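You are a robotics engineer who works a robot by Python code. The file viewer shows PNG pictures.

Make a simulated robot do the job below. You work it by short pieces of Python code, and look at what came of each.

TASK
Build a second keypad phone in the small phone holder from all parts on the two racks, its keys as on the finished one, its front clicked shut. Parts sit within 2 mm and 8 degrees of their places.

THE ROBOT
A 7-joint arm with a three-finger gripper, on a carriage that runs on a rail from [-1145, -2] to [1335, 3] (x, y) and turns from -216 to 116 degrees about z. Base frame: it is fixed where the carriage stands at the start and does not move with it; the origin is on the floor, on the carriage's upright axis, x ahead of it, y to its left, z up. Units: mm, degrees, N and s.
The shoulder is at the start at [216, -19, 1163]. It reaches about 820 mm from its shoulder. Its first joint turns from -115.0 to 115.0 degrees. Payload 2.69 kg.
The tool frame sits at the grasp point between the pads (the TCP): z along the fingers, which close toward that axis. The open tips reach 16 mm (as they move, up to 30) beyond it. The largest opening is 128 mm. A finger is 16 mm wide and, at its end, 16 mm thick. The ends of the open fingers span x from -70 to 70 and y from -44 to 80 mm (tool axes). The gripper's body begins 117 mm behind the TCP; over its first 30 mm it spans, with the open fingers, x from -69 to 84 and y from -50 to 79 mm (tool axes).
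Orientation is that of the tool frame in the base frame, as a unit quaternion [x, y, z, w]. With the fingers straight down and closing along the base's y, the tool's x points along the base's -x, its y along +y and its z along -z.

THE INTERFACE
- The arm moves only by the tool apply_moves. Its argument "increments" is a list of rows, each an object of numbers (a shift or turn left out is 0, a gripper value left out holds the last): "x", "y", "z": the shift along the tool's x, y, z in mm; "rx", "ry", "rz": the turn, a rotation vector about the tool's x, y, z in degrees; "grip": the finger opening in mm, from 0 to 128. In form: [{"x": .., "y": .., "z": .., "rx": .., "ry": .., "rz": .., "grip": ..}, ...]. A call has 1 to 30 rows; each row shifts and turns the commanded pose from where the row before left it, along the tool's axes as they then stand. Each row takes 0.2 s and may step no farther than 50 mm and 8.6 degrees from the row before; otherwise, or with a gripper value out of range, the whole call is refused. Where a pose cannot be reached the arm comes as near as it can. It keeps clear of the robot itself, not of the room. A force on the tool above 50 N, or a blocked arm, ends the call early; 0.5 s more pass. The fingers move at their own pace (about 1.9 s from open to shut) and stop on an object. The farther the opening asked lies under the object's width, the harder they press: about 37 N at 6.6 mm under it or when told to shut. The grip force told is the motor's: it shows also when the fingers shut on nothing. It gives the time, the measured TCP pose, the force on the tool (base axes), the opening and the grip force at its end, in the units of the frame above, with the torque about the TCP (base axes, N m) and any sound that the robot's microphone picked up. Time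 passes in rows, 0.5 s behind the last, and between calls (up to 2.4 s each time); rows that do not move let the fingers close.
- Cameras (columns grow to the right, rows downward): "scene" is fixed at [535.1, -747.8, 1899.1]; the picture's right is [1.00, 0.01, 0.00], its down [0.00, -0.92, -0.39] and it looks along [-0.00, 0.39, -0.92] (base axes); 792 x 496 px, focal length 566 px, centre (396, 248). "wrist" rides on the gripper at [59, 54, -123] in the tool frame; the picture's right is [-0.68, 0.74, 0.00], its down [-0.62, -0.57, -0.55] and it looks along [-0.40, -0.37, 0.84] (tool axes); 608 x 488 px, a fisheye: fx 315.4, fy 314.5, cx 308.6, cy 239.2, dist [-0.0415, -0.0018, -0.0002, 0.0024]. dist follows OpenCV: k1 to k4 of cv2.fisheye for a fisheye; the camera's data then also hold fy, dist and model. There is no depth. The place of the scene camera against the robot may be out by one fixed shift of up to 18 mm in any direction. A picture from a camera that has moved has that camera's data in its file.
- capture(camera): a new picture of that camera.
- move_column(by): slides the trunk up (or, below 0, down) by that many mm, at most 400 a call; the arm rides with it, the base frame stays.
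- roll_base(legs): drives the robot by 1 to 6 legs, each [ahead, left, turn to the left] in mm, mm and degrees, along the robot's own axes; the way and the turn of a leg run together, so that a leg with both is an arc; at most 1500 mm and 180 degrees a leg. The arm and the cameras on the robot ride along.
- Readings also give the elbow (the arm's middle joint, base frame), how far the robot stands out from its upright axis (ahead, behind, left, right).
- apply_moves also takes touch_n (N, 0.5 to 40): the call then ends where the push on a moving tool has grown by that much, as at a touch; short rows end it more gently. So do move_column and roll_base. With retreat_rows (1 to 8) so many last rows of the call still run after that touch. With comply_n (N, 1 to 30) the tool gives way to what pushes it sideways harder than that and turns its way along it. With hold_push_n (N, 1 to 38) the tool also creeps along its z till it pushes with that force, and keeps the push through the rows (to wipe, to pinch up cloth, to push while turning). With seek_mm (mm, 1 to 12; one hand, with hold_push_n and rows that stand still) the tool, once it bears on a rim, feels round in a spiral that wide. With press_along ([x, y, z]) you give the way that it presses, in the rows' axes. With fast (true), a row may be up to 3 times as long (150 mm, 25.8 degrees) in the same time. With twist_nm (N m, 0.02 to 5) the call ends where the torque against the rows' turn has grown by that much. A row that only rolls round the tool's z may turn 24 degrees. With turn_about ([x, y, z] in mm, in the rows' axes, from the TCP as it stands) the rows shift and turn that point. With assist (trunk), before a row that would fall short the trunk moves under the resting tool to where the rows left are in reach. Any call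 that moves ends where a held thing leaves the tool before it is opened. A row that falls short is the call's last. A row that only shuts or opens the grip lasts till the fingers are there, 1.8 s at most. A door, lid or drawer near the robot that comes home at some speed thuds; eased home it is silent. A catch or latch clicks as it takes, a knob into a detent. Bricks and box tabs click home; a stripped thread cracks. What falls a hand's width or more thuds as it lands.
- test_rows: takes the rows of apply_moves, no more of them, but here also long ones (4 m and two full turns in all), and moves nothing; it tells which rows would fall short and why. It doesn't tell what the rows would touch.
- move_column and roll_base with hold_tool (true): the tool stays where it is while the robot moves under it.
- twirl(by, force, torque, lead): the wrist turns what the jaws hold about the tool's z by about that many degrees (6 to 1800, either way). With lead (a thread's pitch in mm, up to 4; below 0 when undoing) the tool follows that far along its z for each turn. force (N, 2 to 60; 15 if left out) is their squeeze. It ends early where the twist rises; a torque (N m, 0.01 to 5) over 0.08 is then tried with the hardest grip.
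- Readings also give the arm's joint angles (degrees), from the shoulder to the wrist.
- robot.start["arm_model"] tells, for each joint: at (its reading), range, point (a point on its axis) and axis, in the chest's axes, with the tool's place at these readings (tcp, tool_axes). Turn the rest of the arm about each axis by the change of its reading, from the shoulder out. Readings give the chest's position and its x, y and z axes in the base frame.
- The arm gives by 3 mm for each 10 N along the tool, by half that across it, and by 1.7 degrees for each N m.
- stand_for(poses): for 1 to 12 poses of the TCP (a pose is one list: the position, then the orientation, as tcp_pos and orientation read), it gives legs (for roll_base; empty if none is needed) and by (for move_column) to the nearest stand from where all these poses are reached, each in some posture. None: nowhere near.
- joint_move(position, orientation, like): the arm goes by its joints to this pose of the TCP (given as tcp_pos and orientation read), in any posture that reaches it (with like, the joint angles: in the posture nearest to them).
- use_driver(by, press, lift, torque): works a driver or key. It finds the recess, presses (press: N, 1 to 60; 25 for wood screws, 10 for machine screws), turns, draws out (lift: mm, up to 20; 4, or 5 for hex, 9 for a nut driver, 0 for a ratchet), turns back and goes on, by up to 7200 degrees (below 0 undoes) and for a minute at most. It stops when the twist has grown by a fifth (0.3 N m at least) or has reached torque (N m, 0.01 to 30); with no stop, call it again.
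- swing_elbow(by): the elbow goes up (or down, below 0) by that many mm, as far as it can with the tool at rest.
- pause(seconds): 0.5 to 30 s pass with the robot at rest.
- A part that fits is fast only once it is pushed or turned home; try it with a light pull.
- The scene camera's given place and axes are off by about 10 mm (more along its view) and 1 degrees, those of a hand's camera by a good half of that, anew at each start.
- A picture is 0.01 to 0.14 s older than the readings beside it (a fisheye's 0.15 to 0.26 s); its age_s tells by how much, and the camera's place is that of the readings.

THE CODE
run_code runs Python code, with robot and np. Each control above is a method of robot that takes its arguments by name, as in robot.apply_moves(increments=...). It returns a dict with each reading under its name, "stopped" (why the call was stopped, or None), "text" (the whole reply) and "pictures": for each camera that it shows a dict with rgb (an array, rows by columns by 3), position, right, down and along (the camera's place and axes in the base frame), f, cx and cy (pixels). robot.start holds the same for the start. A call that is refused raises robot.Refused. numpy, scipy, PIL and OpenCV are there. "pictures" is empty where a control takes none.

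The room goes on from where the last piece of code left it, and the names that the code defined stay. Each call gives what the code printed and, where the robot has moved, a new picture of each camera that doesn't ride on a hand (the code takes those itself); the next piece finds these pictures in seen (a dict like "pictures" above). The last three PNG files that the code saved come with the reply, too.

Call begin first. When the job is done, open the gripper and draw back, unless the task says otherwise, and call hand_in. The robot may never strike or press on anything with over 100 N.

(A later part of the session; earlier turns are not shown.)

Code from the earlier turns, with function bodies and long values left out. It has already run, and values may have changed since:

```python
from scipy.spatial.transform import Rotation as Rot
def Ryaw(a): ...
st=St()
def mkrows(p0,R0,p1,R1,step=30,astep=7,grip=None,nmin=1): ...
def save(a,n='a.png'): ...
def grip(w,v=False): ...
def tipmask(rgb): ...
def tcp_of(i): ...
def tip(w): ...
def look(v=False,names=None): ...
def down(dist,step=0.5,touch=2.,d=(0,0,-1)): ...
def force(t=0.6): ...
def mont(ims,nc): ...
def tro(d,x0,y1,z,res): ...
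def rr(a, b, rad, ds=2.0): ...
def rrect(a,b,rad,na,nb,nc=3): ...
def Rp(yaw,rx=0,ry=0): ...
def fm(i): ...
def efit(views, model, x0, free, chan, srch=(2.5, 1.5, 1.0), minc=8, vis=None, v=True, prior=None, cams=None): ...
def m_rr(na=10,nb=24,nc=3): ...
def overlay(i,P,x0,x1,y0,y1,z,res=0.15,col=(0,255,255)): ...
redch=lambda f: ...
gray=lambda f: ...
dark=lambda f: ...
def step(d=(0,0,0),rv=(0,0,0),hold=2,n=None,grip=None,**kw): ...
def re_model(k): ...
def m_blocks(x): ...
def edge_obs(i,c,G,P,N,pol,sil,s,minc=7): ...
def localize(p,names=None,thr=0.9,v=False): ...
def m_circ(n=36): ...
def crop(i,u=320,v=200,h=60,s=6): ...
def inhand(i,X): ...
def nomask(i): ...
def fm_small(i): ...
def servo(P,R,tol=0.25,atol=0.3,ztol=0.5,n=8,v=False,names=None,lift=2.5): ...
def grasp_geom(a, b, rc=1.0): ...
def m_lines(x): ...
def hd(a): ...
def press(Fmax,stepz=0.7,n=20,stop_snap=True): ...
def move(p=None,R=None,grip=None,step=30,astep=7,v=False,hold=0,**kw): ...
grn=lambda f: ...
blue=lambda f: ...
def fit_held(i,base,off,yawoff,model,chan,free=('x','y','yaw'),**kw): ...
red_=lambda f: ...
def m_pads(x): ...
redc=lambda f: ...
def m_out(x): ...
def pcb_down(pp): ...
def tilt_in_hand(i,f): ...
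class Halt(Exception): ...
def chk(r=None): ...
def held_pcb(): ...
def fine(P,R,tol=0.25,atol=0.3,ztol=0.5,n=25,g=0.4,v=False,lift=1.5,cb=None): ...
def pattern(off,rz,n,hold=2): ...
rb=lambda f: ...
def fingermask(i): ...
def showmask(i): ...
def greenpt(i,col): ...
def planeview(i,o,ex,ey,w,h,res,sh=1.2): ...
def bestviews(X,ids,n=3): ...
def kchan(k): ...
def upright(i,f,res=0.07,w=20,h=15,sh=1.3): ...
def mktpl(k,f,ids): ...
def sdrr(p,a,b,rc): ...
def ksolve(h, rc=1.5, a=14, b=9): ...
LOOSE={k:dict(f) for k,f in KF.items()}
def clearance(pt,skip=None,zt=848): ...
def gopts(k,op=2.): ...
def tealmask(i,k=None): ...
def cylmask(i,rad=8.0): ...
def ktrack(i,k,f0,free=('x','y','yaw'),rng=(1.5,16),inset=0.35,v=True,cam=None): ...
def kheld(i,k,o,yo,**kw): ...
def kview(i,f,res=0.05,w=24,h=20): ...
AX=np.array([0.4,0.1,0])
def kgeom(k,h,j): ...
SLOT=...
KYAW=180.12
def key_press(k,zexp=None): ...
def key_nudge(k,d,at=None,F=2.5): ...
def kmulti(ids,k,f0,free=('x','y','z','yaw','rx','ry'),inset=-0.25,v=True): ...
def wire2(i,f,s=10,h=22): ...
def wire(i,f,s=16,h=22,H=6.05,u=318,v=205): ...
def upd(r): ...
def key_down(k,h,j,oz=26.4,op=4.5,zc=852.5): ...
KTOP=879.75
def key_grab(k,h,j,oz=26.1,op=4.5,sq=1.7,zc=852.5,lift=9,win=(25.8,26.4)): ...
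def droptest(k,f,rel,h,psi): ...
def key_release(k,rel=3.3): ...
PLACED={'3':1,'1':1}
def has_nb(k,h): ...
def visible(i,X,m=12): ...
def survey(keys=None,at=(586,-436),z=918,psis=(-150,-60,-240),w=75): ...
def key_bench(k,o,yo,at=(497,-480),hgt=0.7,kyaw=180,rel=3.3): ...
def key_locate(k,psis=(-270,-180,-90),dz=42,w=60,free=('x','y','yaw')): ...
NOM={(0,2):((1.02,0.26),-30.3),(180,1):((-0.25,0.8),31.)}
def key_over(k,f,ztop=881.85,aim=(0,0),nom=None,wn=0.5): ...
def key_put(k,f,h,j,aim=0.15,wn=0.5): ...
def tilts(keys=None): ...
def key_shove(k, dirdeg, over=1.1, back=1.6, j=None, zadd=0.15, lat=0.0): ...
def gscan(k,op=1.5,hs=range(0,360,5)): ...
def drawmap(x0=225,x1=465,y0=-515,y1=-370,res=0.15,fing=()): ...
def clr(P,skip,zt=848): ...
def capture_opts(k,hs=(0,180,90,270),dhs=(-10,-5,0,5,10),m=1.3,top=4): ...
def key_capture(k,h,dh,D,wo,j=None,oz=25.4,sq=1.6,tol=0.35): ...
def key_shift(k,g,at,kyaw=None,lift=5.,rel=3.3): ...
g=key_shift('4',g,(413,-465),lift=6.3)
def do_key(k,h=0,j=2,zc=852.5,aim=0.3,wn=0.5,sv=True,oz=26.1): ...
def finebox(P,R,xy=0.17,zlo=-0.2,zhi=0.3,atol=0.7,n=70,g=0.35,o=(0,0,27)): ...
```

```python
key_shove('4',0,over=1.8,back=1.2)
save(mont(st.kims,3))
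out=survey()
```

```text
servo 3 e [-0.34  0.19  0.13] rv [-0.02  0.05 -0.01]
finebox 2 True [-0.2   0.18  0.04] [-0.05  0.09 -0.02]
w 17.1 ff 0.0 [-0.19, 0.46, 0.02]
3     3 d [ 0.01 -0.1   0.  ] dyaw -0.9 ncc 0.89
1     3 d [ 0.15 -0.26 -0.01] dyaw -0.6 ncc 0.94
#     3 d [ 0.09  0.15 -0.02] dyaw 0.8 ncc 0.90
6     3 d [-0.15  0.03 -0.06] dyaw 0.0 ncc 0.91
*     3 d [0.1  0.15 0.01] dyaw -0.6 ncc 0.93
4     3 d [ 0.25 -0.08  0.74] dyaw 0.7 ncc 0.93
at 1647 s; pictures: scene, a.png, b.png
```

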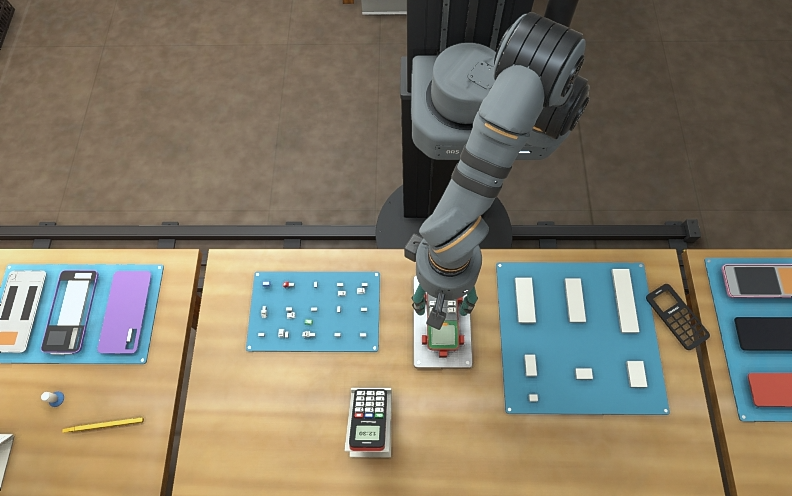

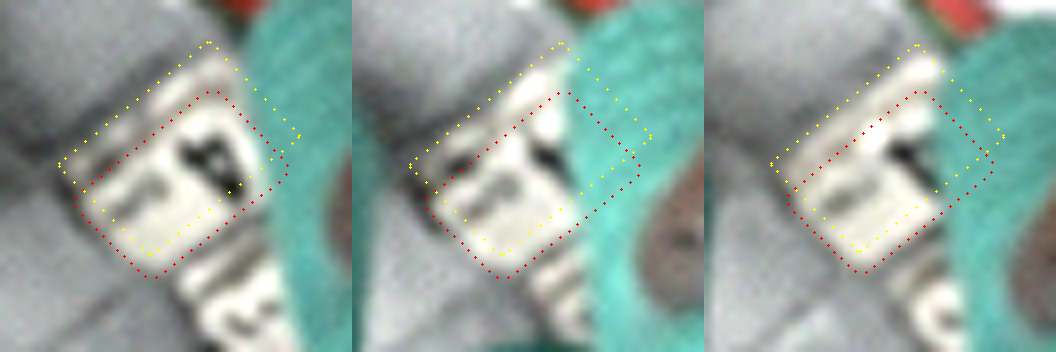

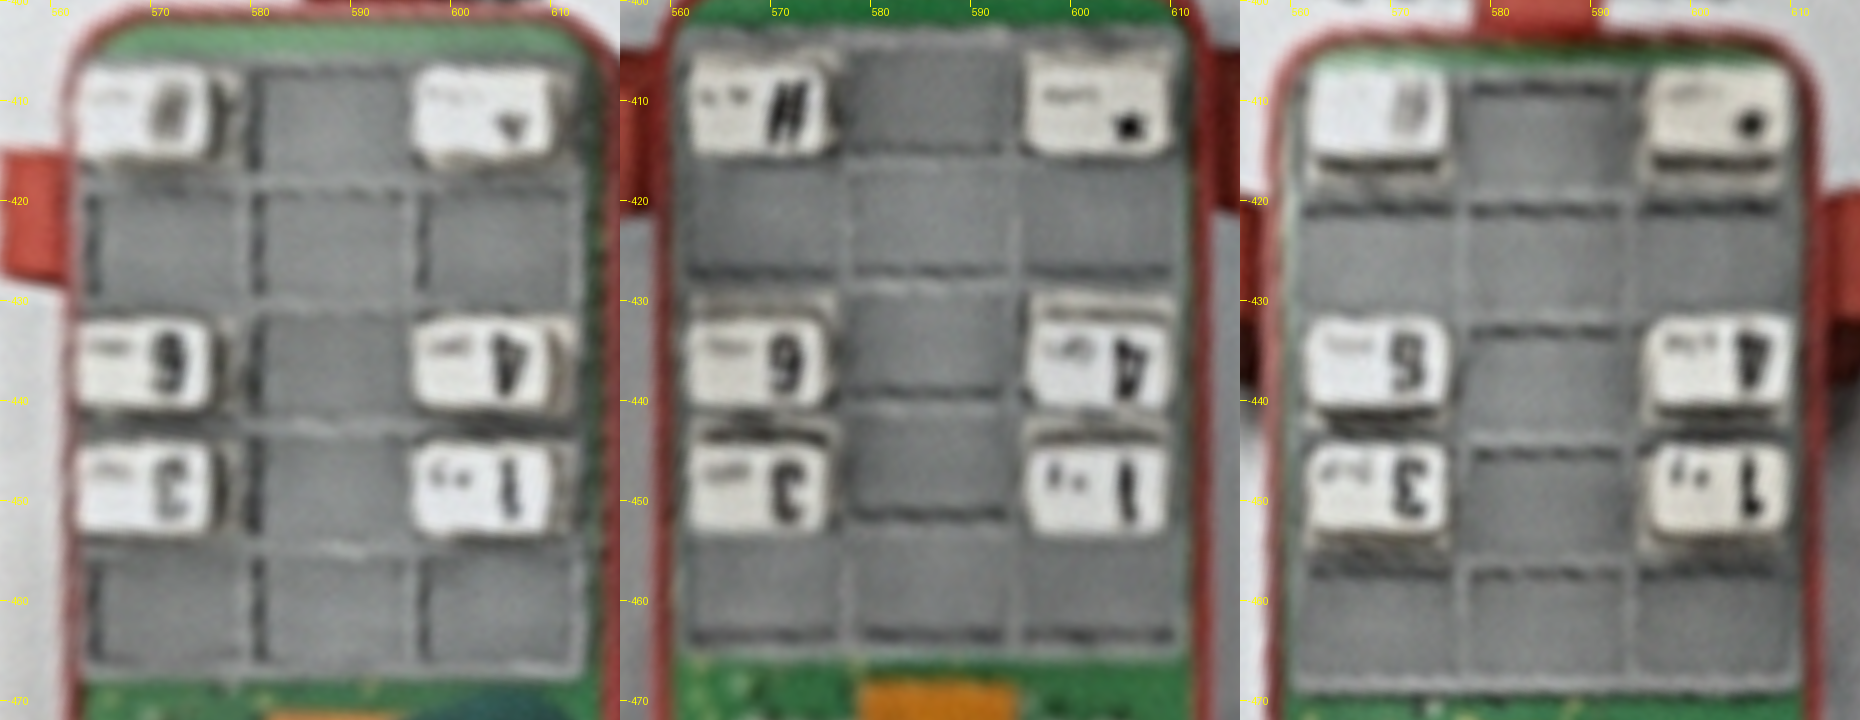

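```python
def key_shove(k,dirdeg,over=1.1,back=1.4,zadd=0.1,lat=0.,deep=0.8,tilt=2.):
    half=7.0 if abs(np.cos(np.radians(dirdeg)))>0.7 else 4.5
    e=hd(dirdeg);s=over+back;w0,w1=44+s,44-s
    opts=[((dirdeg-90-120*jj+300)%360-300,jj) for jj in range(3)]
    opts=[o for o in opts if -275<=o[0]<=-20];psi=min(opts,key=lambda o:abs(o[0]+150))[0]
    R0=Ryaw(psi);R=Rot.from_rotvec(np.cross([0,0,1],e)*tilt,degrees=True).as_matrix()@R0
    L=28.05+tip(44)-tip(12.7)
    o=AX+R0.T@(e*(w0/2+1.5));o[2]=L
    X=SLOT[k]+e*(half+back+1.5)+hd(dirdeg+90)*lat
    nb=[q for q in PLACED if q!=k and min(sdrr((X+e*d)[:2]-SLOT[q][:2],13.6,8.75,1.5) for d in (6.5,6.5-s))<7.]
    X[2]=KTOP+(zadd if nb else -deep);T=X-R@o;print('over',nb,'psi',psi,'T',T)
    if st.p[2]<T[2]+7: move((st.p[0],st.p[1],T[2]+8))
    move(T+[0,0,8],R,grip=w0,hold=2);chk();grip(w0)
    servo(T+[0,0,4],R,tol=0.5,ztol=0.8,atol=1,n=4)
    i=finebox(T,R,xy=0.3,zlo=-0.25 if nb else -0.5,zhi=0.15 if nb else 0.4,atol=1.5,o=o)
    if not st.ok: raise Halt('not centred')
    f=dict(x=SLOT[k][0],y=SLOT[k][1],z=KTOP,yaw=KYAW);ims=[wire2(i,f,s=8)]
    grip(w1);force(0.6);i=look();print('w',st.w,'ff',st.r['finger_force'],st.r['mean force']);ims.append(wire2(i,f,s=8))
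    grip(w1+3.2);force(0.5);step((0,0,9),n=6);chk();i=look();ims.append(wire2(i,f,s=8));st.kims=ims
e=hd(0);print(Rot.from_rotvec(np.cross([0,0,1],e)*2,degrees=True).as_matrix()@e,AX)
key_shove('4',0)
save(mont(st.kims,3))
out=survey()
```

```text
[ 1.    0.   -0.03] [0.4 0.1 0. ]
over [] psi -90 T [ 588.98 -436.63  909.66]
servo 1 e [ 0.   -0.28 -0.25] rv [ 0.16  0.07 -0.28]
finebox 1 True [-0.14  0.08  0.25] [ 0.1   0.08 -0.35]
w 41.9 ff 0.1 [0.45, 0.01, 0.24]
3     3 d [ 0.05 -0.08  0.16] dyaw -0.9 ncc 0.89
1     3 d [ 0.13 -0.23  0.23] dyaw -0.6 ncc 0.96
#     3 d [0.08 0.18 0.13] dyaw 0.9 ncc 0.90
6     3 d [-0.14  0.01  0.12] dyaw 0.6 ncc 0.91
*     3 d [0.11 0.17 0.15] dyaw -0.6 ncc 0.93
4     3 d [-0.26 -0.07  0.16] dyaw 1.1 ncc 0.95
at 1671 s; pictures: scene, a.png, b.png
```

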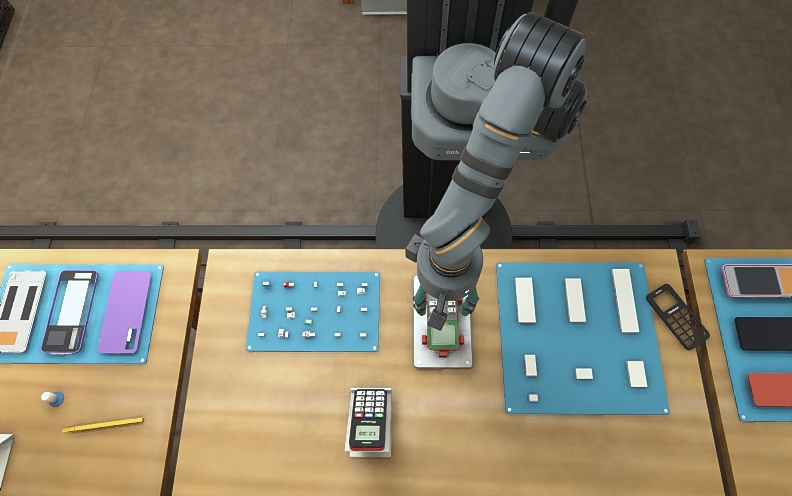

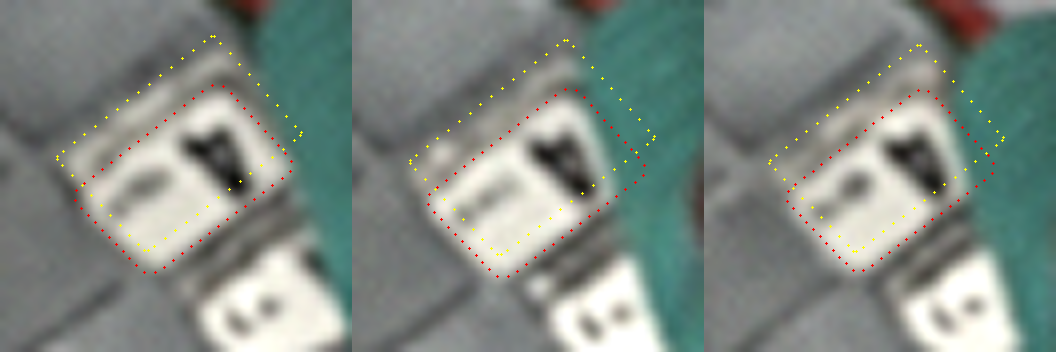

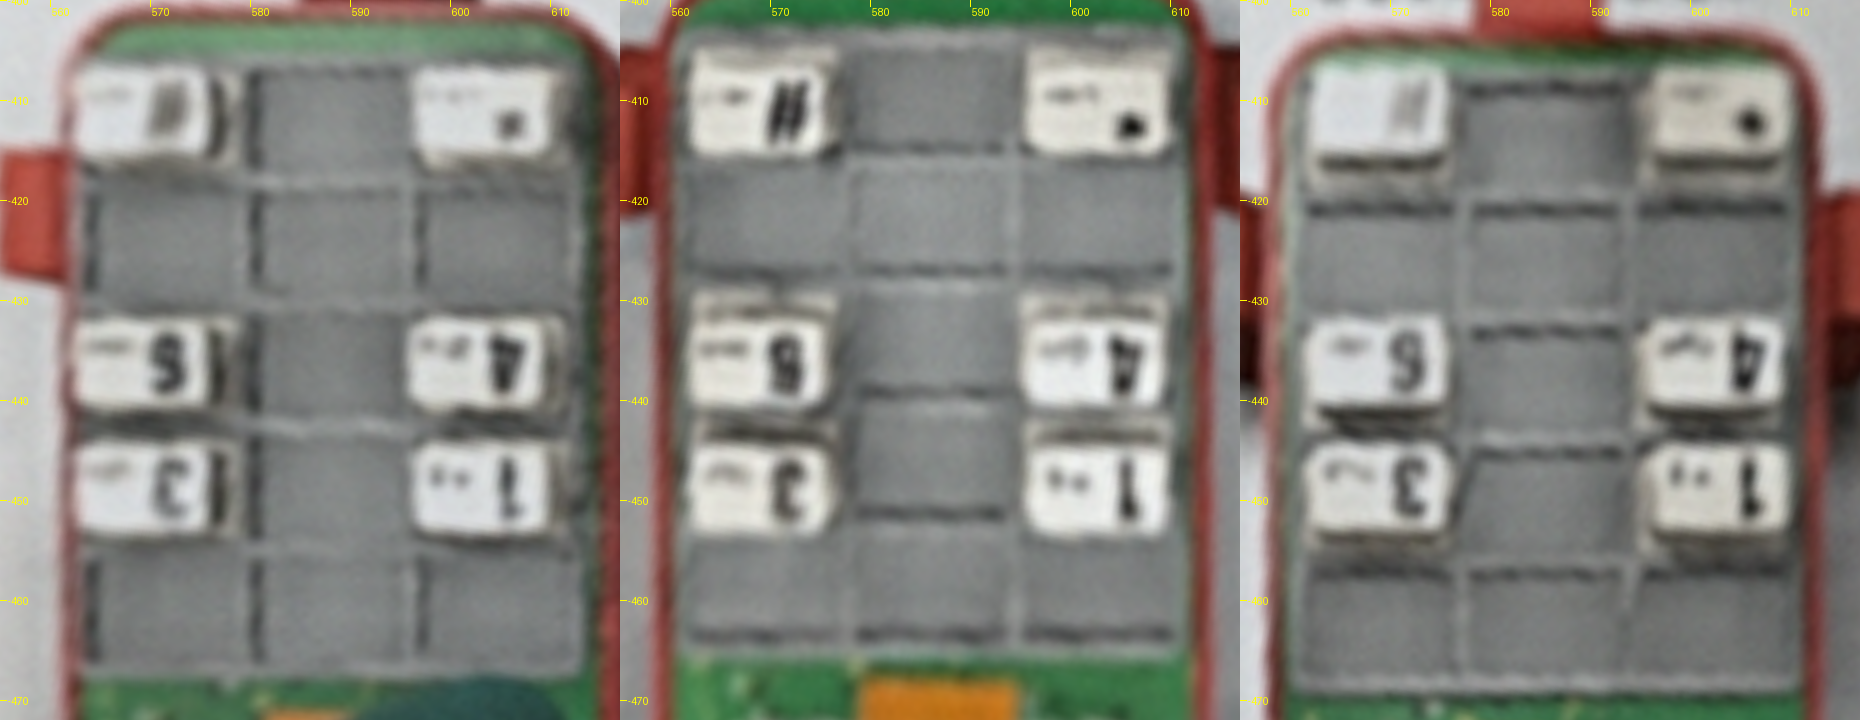

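```python
def key_put(k,f,h,j,aim=0.15,wn=0.5):
    nb=has_nb(k,h)
    ztop=max(881.55,907.95-f['o'][2]) if nb else 881.5
    print('neighbours',nb,'ztop',ztop)
    a=hd(KYAW+h)[:2]*aim
    f=key_over(k,f,ztop=ztop,aim=a,nom=NOM.get((h,j)),wn=wn)
    i,g=key_release(k);PLACED[k]=g
    return i,g
def cap_check(k,h,dh,D,wo):
    f=LOOSE[k];K=np.array([f['x'],f['y']]);w,c=ksolve(h);cw=K+D+Rp(f['yaw']+dh)[:2,:2]@c
    E=np.array([hd(f['yaw']+dh+h+120*j)[:2] for j in range(3)]);rs=np.linspace(w/2+8,wo/2+8,20);P=cw+E[:,None]*rs[None,:,None]
    print(k,'to key',(sdrr((P[:,-1]-K)@Rp(f['yaw'])[:2,:2],14,9,1.5)-8).round(1),'to others',(clr(P,k)-8).min(1).round(1))
    return list(P[:,0])+list(P[:,-1])
for k in ('2','5','8','0'): print(k,capture_opts(k,hs=(0,180),top=3))
D5=hd(LOOSE['5']['yaw']+180)[:2]*6.
p=cap_check('5',0,0,D5,28)
g=key_capture('5',0,0,D5,28,j=2,oz=25.0)
save(mont(st.kims,2))
```

```text
2 [(18.3, 0, -10, [12.0, -11.0], 36.2, 1.3), (3.0, 180, 0, [-0.5, -3.0], 21.2, 1.6), (3.5, 180, -5, [-1.5, -2.0], 19.2, 1.7), (4.5, 180, -10, [-2.5, -0.5], 21.2, 1.6)]
5 [(4.2, 0, -10, [2.0, -1.0], 20.2, 1.4), (4.4, 0, -5, [3.0, -1.5], 21.7, 1.3), (4.5, 0, 0, [4.5, -0.5], 24.7, 1.3), (11.0, 180, 5, [-8.0, -6.0], 31.2, 1.3), (11.0, 180, 10, [-8.5, -3.0], 33.2, 1.3), (11.4, 180, 0, [-10.0, -5.5], 34.7, 1.3)]
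8 [(6.7, 0, -10, [4.5, -1.5], 24.7, 1.4), (7.0, 0, -5, [6.0, 0.0], 27.7, 1.3), (9.6, 0, 0, [7.0, -6.5], 25.2, 1.4)]
0 [(12.7, 0, -5, [-2.0, -11.5], 38.7, 1.4), (12.9, 0, -10, [-3.0, -10.5], 37.2, 1.4), (14.2, 0, 0, [-7.5, -12.0], 36.7, 1.4), (5.2, 180, 0, [-1.5, 5.0], 25.7, 1.5), (5.3, 180, 5, [-2.5, 3.5], 22.7, 1.3), (6.3, 180, 10, [-3.5, 2.5], 21.2, 1.3)]
5 to key [1.6 9.9 9.9] to others [ 5.5 10.3  2.7]
servo 4 e [-0.07 -0.08  0.29] rv [-0.22  0.17 -0.04]
5 1049 xyz [ 392.36 -407.26  850.6 ] yaw 179.0 ncc 0.954 n 650 hand [-4.58 -2.51 33.03] yo -30.1
fine 14 True [0.14, -0.05, 0.19, -0.08]
5 1065 xyz [ 398.62 -407.24  850.6 ] yaw 180.2 ncc 0.893 n 493 hand [ 1.04  0.6  24.84] yo -28.8
j 2 w 12.2 ff 4.0 F [0.05 0.13 0.2 ]
at 1695 s; pictures: scene, a.png
```

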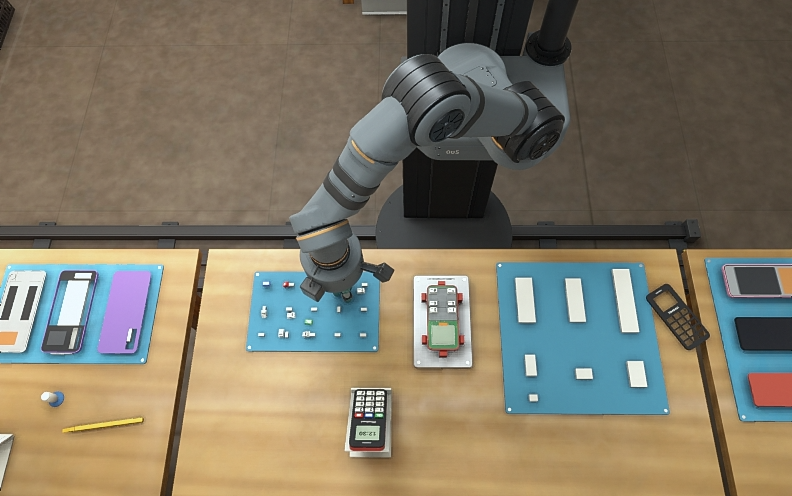

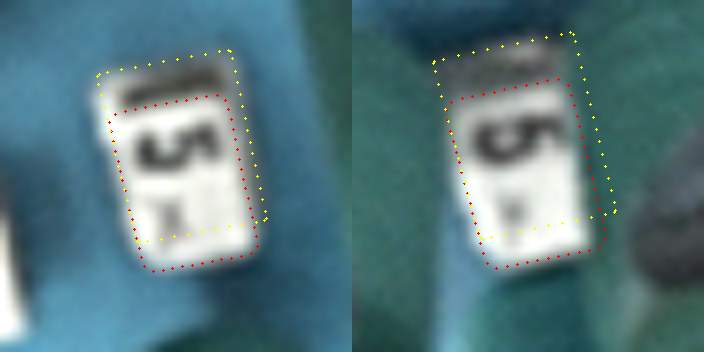

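```python
def let_go(k):
    grip(17.3);force(0.5);step((0,0,7),n=4);chk();force(0.5);i=look()
    g=ktrack(i,k,LOOSE[k],rng=(1,8));LOOSE[k].update(x=g['x'],y=g['y'],yaw=g['yaw']%360);return g
let_go('5')
out=do_key('5',aim=0.5,oz=26.15)
```

```text
5 1066 xyz [ 398.64 -407.32  850.6 ] yaw 180.6 ncc 0.952 n 641 hand [ 1.11  0.71 32.13] yo -28.5
5 room 2.6
servo 1 e [ 0.42 -0.07  0.66] rv [-0.22  0.18  0.2 ]
fine 3 True [0.3, 0.22, -0.04, 0.21]
w 12.7 ff 4.0 closed [ 1.06  0.49 26.14] -31.7 ncc 0.89
5 1074 xyz [ 399.31 -407.43  860.42] yaw -180.8 ncc 0.897 n 531 hand [ 1.04  0.44 26.14] yo -31.2
neighbours ['1', '6'] ztop 881.8060906939097
servo 2 e [-0.27 -0.81 -0.56] rv [-0.11 -0.01  0.05]
5 1077 xyz [ 585.77 -435.5   885.37] yaw -180.8 ncc 0.922 n 531 hand [ 1.1   0.49 26.14] yo -31.6
finebox 35 True [-0.21 -0.19 -0.13] [-0.03 -0.06  0.11]
5 1113 xyz [ 585.28 -436.5   881.68] yaw -181.3 ncc 0.920 n 535 hand [ 1.13  0.46 26.14] yo -32.2
err meas [-0.59 -0.23] -1.4 blend [ -0.71  -0.2  881.68]
5 1115 xyz [ 586.15 -436.56  879.75] yaw 177.2 ncc 0.959 n 650 hand [ 1.65  0.91 35.52] yo -33.7
landed err [ 0.28 -0.29] -2.9
3     3 d [-0.02 -0.13  0.2 ] dyaw -1.5 ncc 0.88
1     3 d [ 0.14 -0.25  0.18] dyaw -0.7 ncc 0.95
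#     3 d [0.06 0.16 0.16] dyaw 0.9 ncc 0.90
6     3 d [-0.15  0.06  0.21] dyaw 0.1 ncc 0.91
*     3 d [0.07 0.17 0.1 ] dyaw 0.0 ncc 0.93
4     3 d [-0.25 -0.08  0.16] dyaw 1.3 ncc 0.94
5     3 d [ 0.2  -0.16  0.2 ] dyaw -1.9 ncc 0.96
at 1763 s; pictures: scene, a.png, b.png
```

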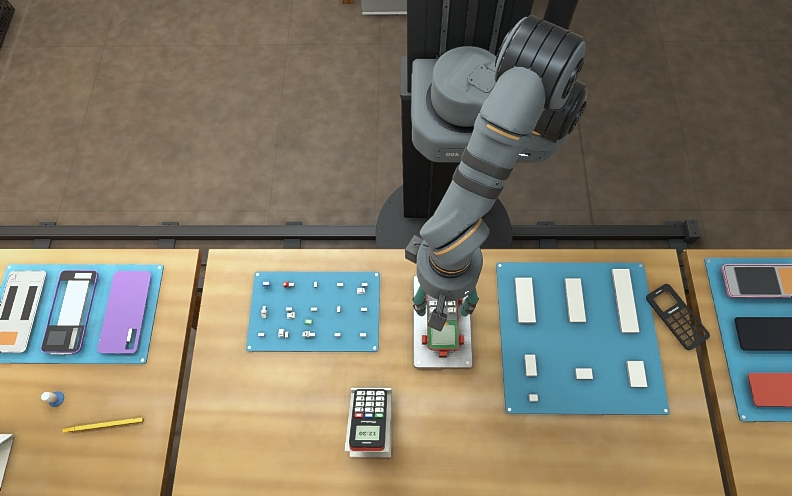

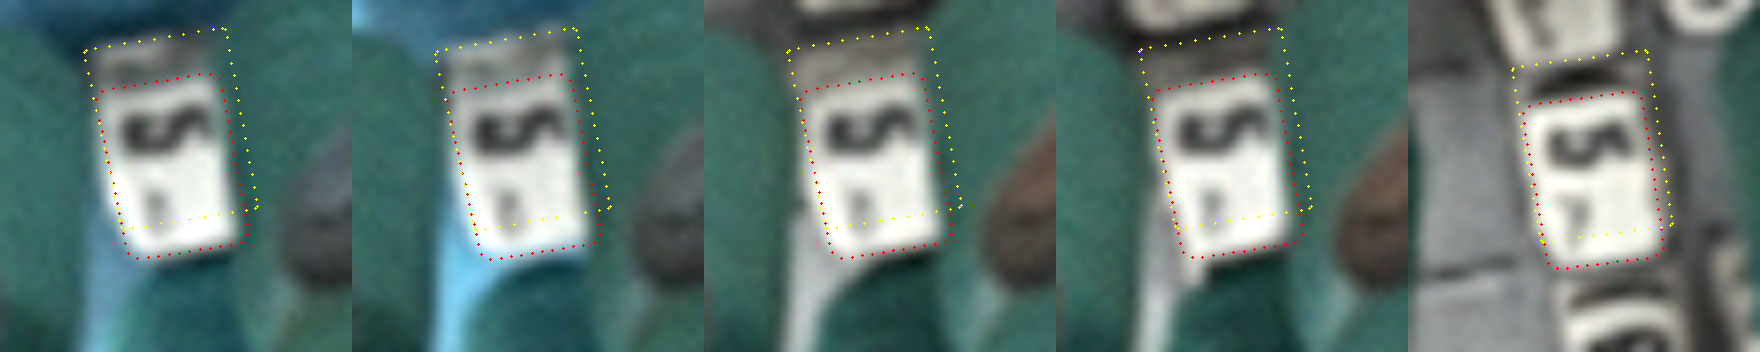

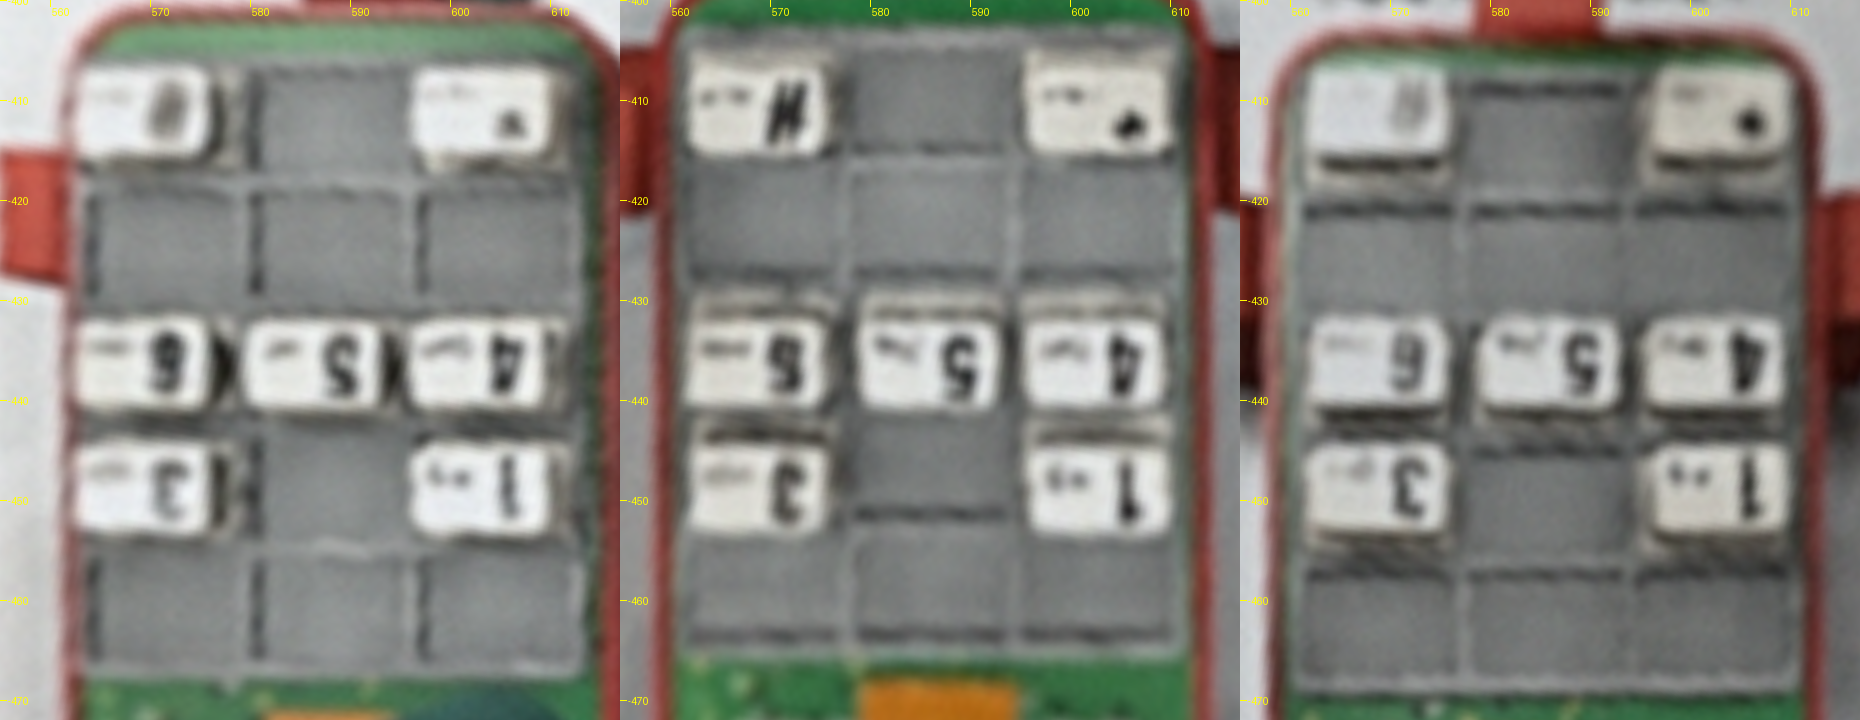

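```python
D=np.array([-0.7,-3.0]);p=cap_check('2',180,0,D,21.5)
g=key_capture('2',180,0,D,21.5,j=1,oz=25.0)
save(mont(st.kims,2))
```

```text
2 to key [3.4 1.7 7.2] to others [ 1.6  1.9 10.2]
servo 5 e [0.07 0.17 0.3 ] rv [ 0.25 -0.27  0.03]
2 1124 xyz [ 429.59 -401.66  850.6 ] yaw 186.7 ncc 0.348 n 650 hand [-0.61 -2.84 32.56] yo 30.9
fine 0 True [-0.27, 0.41, -0.25, 0.08]
2 1126 xyz [ 431.09 -402.33  850.6 ] yaw 167.5 ncc 0.653 n 571 hand [ 0.53 -2.78 25.34] yo 11.8
j 1 w 16.0 ff 18.1 F [ 0.14 -0.17 -0.47]
at 1779 s; pictures: scene, a.png
```

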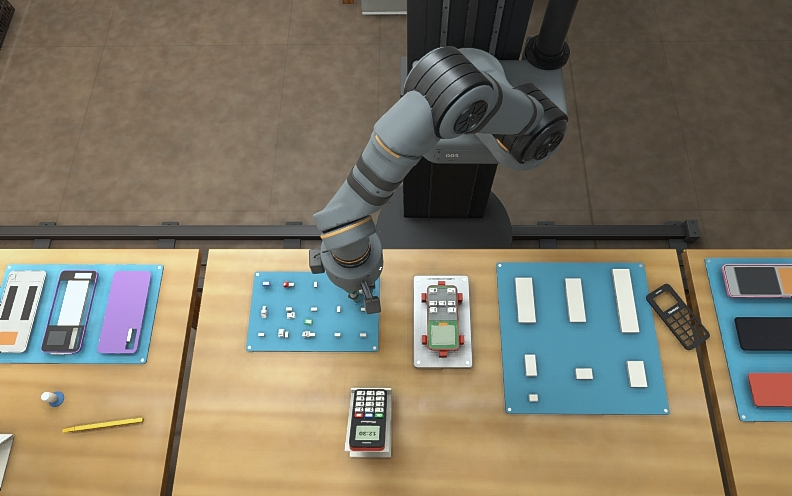

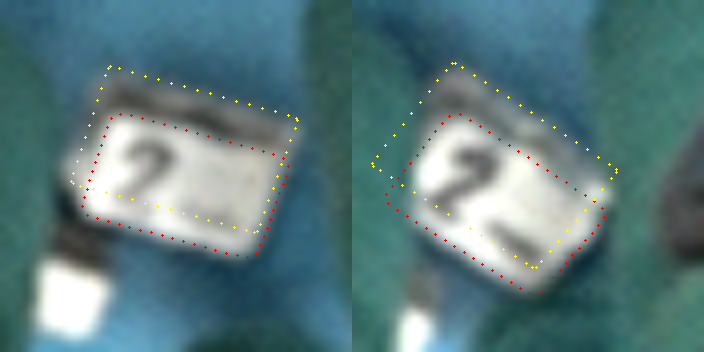

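```python
grip(20.5);force(0.5);step((0,0,9),n=6);chk()
LOOSE['2'].update(x=431,y=-402.3,yaw=167)
ims=key_locate('2',psis=(-200,-120,-40))
save(mont(ims,3))
print(capture_opts('2',top=3)); print(gscan('2',hs=range(0,120,5)))
save(drawmap(400,470,-430,-370,0.08),'b.png')
```

```text
2 {'x': 430.92, 'y': -402.3, 'z': 850.6, 'yaw': 167.23, 'rx': 0.0, 'ry': 0.0, 'ncc': 0.94}
[(14.6, 0, 5, [12.0, -6.5], 41.2, 1.4), (17.0, 0, 10, [12.0, -9.0], 37.2, 1.4), (5.5, 180, 5, [-4.5, 0.0], 24.7, 1.4), (5.5, 180, 10, [-3.5, 0.0], 23.2, 1.5), (6.0, 180, 0, [-6.0, 0.0], 27.2, 1.8), (6.0, 90, -5, [0.0, -5.0], 23.6, 1.3), (6.2, 90, 0, [1.5, -6.0], 26.6, 1.3), (6.3, 90, -10, [-1.5, -4.0], 20.6, 1.3), (12.0, 270, 10, [-10.0, 0.0], 29.1, 1.4), (12.3, 270, 5, [-11.0, 2.5], 33.1, 1.3), (12.6, 270, 0, [-12.0, 4.0], 34.1, 1.4)]
{0: (-9.9, 12.7), 5: (-10.6, 12.7), 10: (-10.5, 12.8), 15: (-10.8, 12.9), 20: (-11.0, 13.0), 25: (-11.0, 13.1), 30: (-10.6, 13.1), 35: (-9.7, 13.1), 40: (-8.9, 13.0), 45: (-7.8, 12.9), 50: (-6.6, 12.8), 55: (-5.4, 12.7), 60: (-4.2, 12.7), 65: (-3.2, 12.7), 70: (-2.3, 12.8), 75: (-1.3, 12.9), 80: (-1.4, 13.0), 85: (-2.9, 13.1), 90: (-4.3, 13.1), 95: (-5.6, 13.1), 100: (-6.8, 13.0), 105: (-7.8, 12.9), 110: (-8.7, 12.8), 115: (-9.5, 12.7)}
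at 1791 s; pictures: scene, a.png, b.png
```

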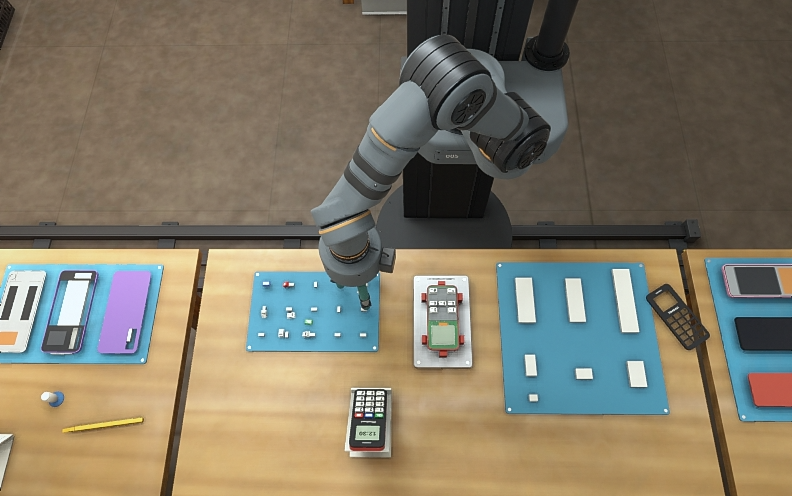

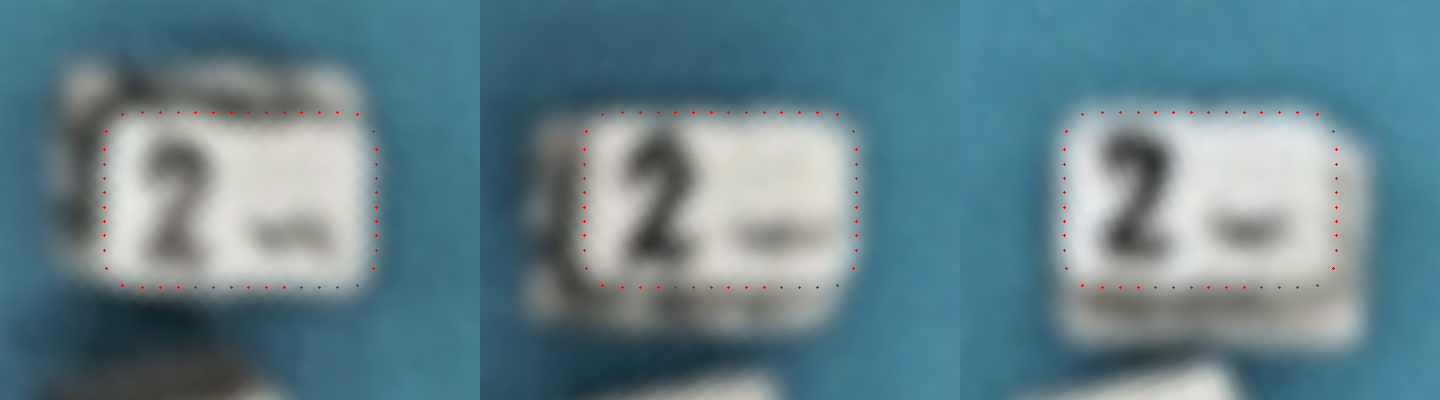

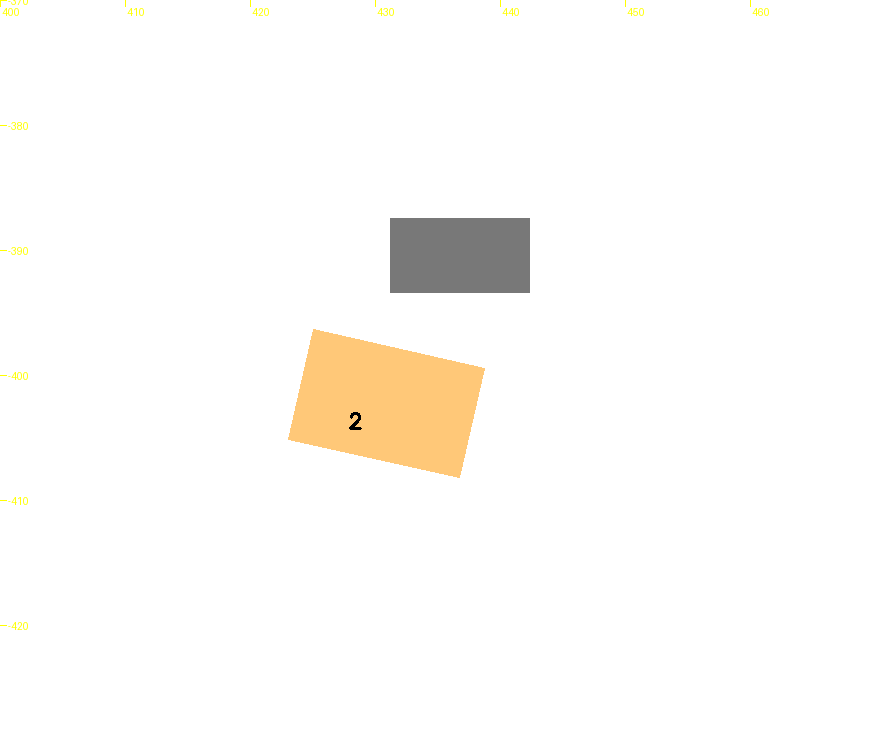

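```python
D=hd(LOOSE['2']['yaw'])[:2]*6.3;p=cap_check('2',180,0,D,28.5)
g=key_capture('2',180,0,D,28.5,j=1,oz=25.0)
save(mont(st.kims,2))
if 11.5<st.w<13.3 and st.r['finger_force']<9:
    g=key_shift('2',g,(413,-416),kyaw=180,lift=6.5)
save(mont(st.kims,4))
```

```text
2 to key [ 1.6 10.3 10.3] to others [ 2.7  1.9 15.8]
servo 5 e [-0.82  0.58  0.02] rv [ 0.07 -0.18 -0.11]
2 1135 xyz [ 431.07 -402.23  850.6 ] yaw 166.6 ncc 0.752 n 650 hand [ 4.42 -2.85 33.33] yo 29.3
fine 2 True [0.12, 0.24, 0.06, -0.05]
2 1139 xyz [ 424.32 -400.81  850.6 ] yaw 169.0 ncc 0.682 n 356 hand [-0.59  0.44 24.95] yo 31.7
j 1 w 12.4 ff 3.8 F [-0.03  0.4   0.04]
key top above rest 1.01 None
2 1143 xyz [ 412.48 -413.84  850.6 ] yaw 179.1 ncc 0.883 n 650 hand [-1.17  0.66 34.54] yo 31.0
at 1820 s; pictures: scene, a.png
```

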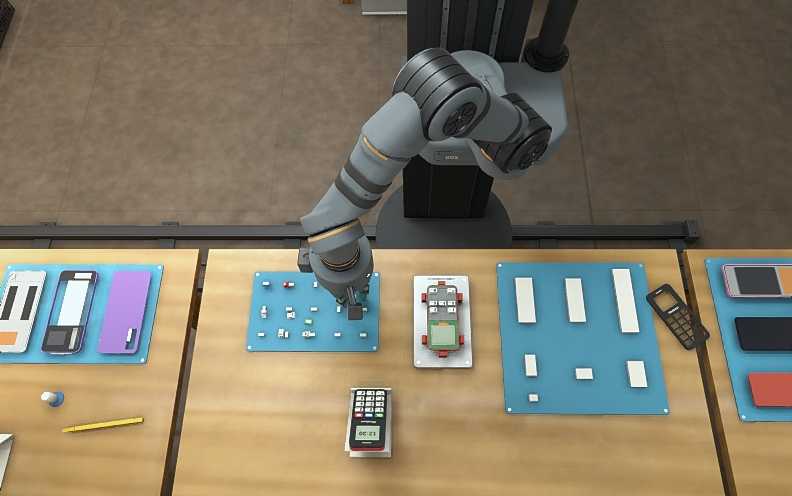

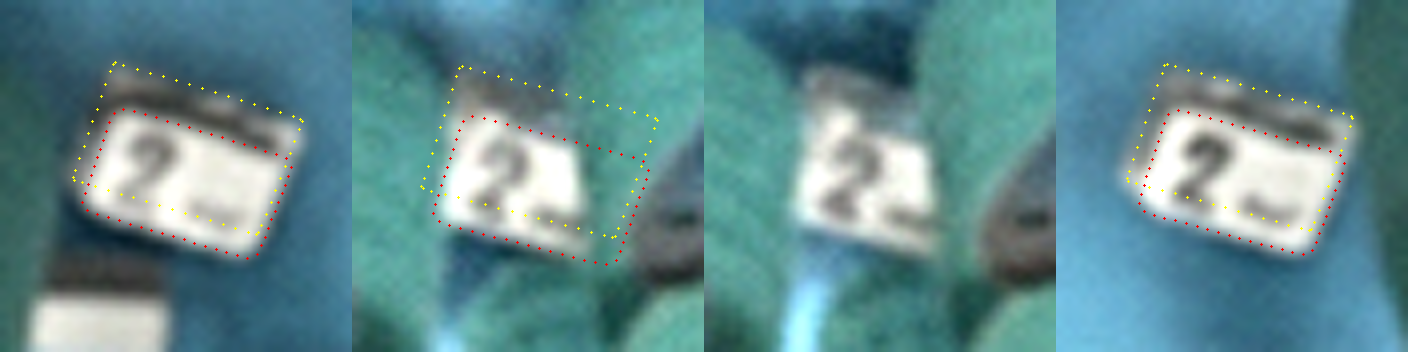

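```python
out=do_key('2',aim=0.6,oz=26.15)
```

```text
2 room 4.5
servo 2 e [ 0.08  0.06 -0.26] rv [-0.11  0.17 -0.58]
fine 1 True [0.29, 0.07, -0.15, -0.62]
w 12.7 ff 3.0 closed [ 1.09  0.22 26.3 ] -32.1 ncc 0.89
2 1150 xyz [ 412.55 -413.38  859.34] yaw -182.0 ncc 0.877 n 555 hand [ 1.18  0.13 26.3 ] yo -31.7
neighbours ['3', '4', '5'] ztop 881.6496741985123
servo 1 e [0.27 0.55 0.64] rv [-0.04  0.09 -0.07]
2 1152 xyz [ 585.19 -449.13  884.01] yaw -181.4 ncc 0.903 n 560 hand [ 1.29  0.11 26.3 ] yo -32.5
finebox 4 True [-0.05  0.15  0.02] [-0.05  0.11  0.17]
2 1157 xyz [ 585.32 -448.46  881.67] yaw -181.3 ncc 0.910 n 561 hand [ 1.28  0.09 26.3 ] yo -32.5
err meas [-0.57  0.31] -1.4 blend [ -0.65   0.15 881.67]
2 1159 xyz [ 585.91 -448.7   879.75] yaw 180.9 ncc 0.938 n 650 hand [ 0.97  0.04 34.47] yo -30.2
landed err [0.02 0.07] 0.8
3     3 d [ 0.03 -0.12  0.12] dyaw -1.2 ncc 0.89
1     3 d [ 0.16 -0.25  0.1 ] dyaw -0.5 ncc 0.95
#     3 d [0.06 0.18 0.12] dyaw 0.3 ncc 0.90
6     3 d [-0.16 -0.01  0.17] dyaw 0.3 ncc 0.90
*     3 d [0.09 0.16 0.11] dyaw 0.4 ncc 0.94
4     3 d [-0.26 -0.03  0.24] dyaw 0.6 ncc 0.94
5     3 d [ 0.19 -0.2   0.13] dyaw -1.4 ncc 0.93
2     3 d [-0.03  0.06  0.07] dyaw -0.4 ncc 0.92
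at 1856 s; pictures: scene, a.png, b.png
```

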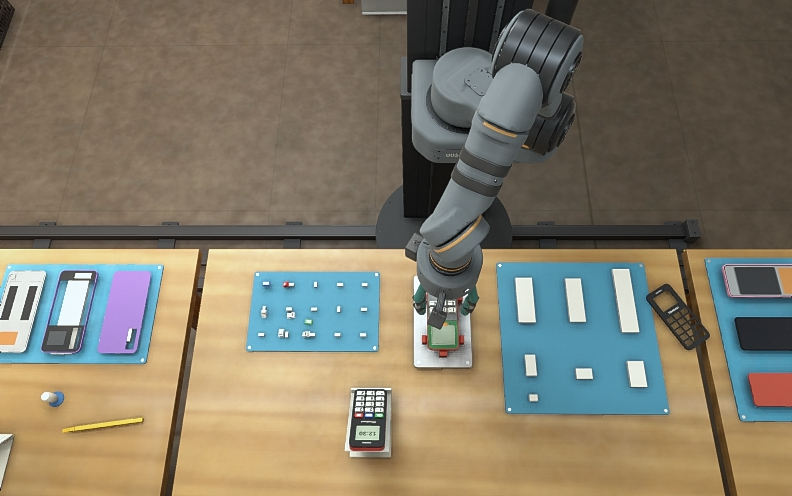

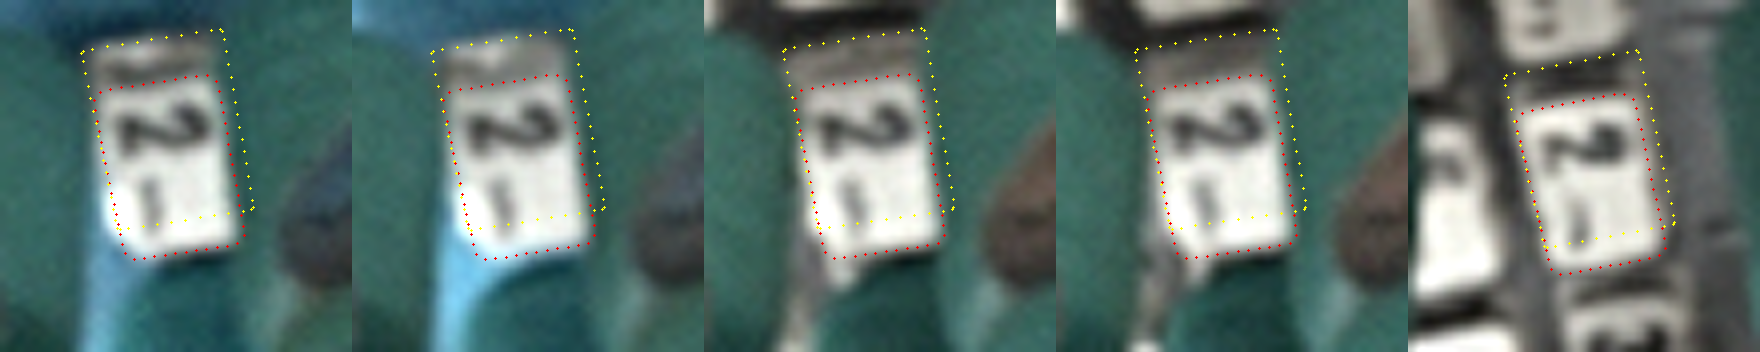

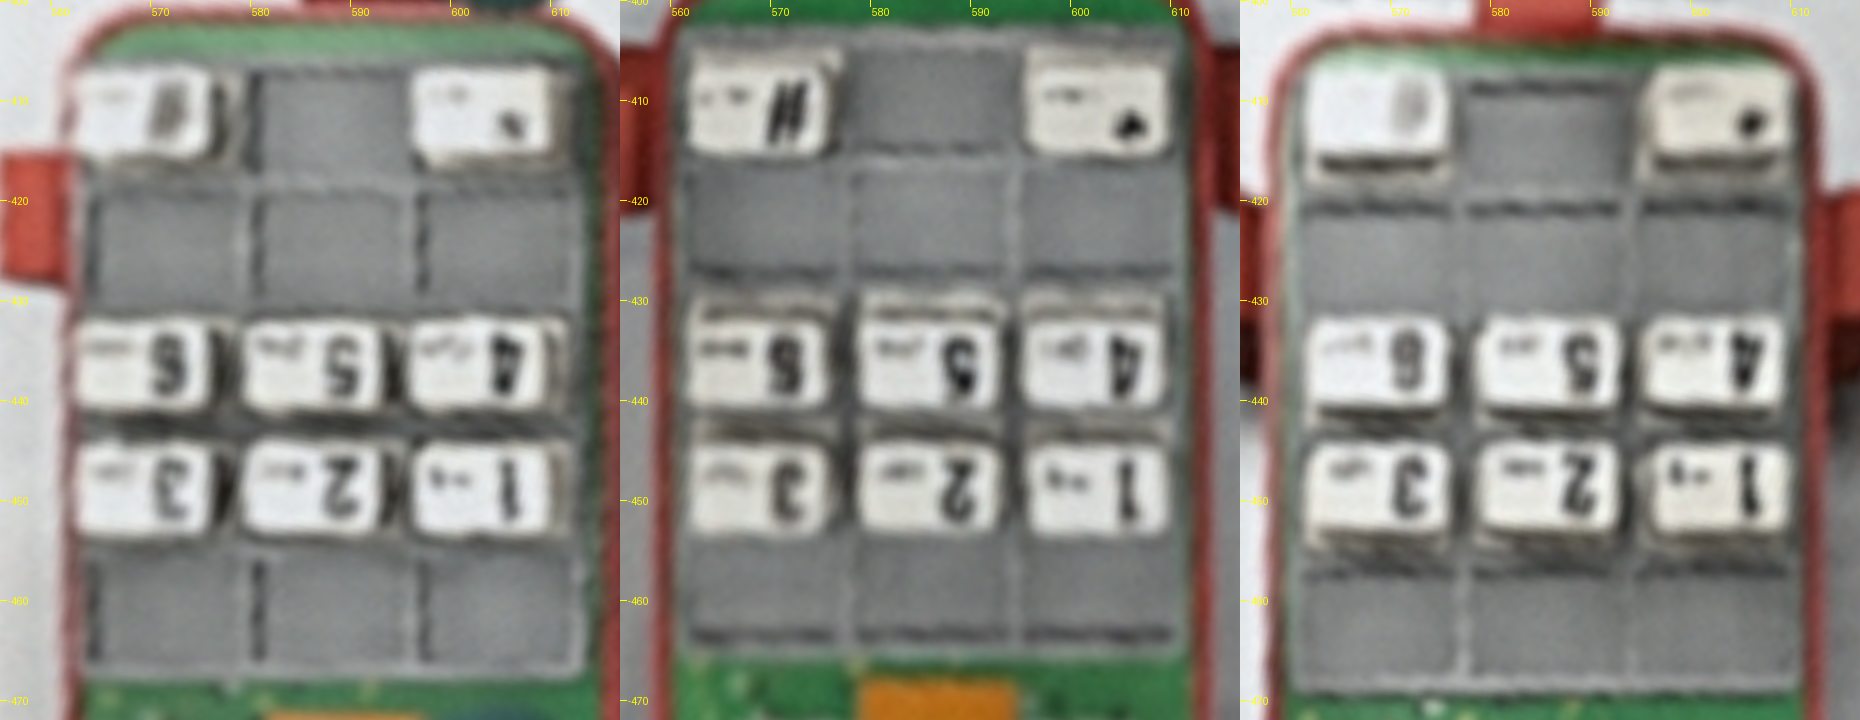

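```python
def axis_opts(k):
    f=LOOSE[k];K=np.array([f['x'],f['y']]);out={}
    for h in (0,180):
        w,c=ksolve(h);E=np.array([hd(f['yaw']+h+120*j)[:2] for j in range(3)]);row=[]
        for d in range(0,13):
            D=-E[0]*d;cw=K+D+Rp(f['yaw'])[:2,:2]@c;wo=w+2*(d+1.6)
            P=cw+E[:,None]*np.linspace(w/2+8,wo/2+8,20)[None,:,None]
            row.append(round(float((clr(P,k)-8).min()),1))
        print(k,h,row)
for k in ('CALL','8','0'): axis_opts(k)
```

```text
CALL 0 [-2.1, -2.4, -2.1, -2.6, -3.6, -4.6, -5.6, -6.0, -5.3, -4.4, -3.5, -2.7, -1.8]
CALL 180 [-1.3, -2.0, -2.5, -2.5, -2.1, -1.3, -0.4, 0.5, 1.3, 2.2, 1.7, 0.8, -0.0]
8 0 [-5.4, -4.4, -3.4, -2.4, -1.5, -0.5, -0.1, -1.8, -3.4, -4.9, -6.1, -6.9, -7.8]
8 180 [-9.2, -8.2, -7.2, -6.3, -5.3, -4.3, -3.3, -2.9, -4.0, -5.1, -6.1, -7.2, -7.9]
0 0 [-10.0, -10.0, -9.2, -8.2, -7.2, -6.2, -5.2, -4.2, -3.2, -2.2, -1.2, -0.2, 0.6]
0 180 [-3.2, -2.2, -1.2, -0.2, 0.3, 0.2, 0.2, 0.2, 0.2, 0.2, 0.1, -1.2, -2.6]
at 1856 s; pictures: none, as the robot has not moved
```

```python
D=hd(LOOSE['CALL']['yaw'])[:2]*9.0;p=cap_check('CALL',180,0,D,34)
g=key_capture('CALL',180,0,D,34,j=1,oz=25.0)
save(mont(st.kims,2))
if 11.5<st.w<13.3 and 2<st.r['finger_force']<9:
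    g=key_shift('CALL',g,(365,-464),kyaw=180,lift=12)
save(mont(st.kims,4))
```

```text
CALL to key [ 1.6 14.7 14.7] to others [11.5  2.6  2.2]
servo 3 e [0.15 0.3  0.23] rv [ 0.27 -0.39 -0.05]
CALL 1166 xyz [ 331.72 -464.53  850.6 ] yaw 173.9 ncc 0.965 n 650 hand [ 7.52 -4.63 33.33] yo 28.5
fine 5 True [-0.38, 0.23, -0.15, -0.07]
CALL 1173 xyz [ 322.72 -464.4   850.6 ] yaw 182.7 ncc 0.727 n 349 hand [-0.36  1.07 25.08] yo 37.3
j 1 w 12.4 ff 3.2 F [ 0.32  0.02 -0.2 ]
key top above rest 0.82 None
CALL 1177 xyz [ 364.69 -462.96  850.6 ] yaw 173.3 ncc 0.932 n 650 hand [ 0.02  0.21 33.72] yo 30.5
at 1884 s; pictures: scene, a.png
```

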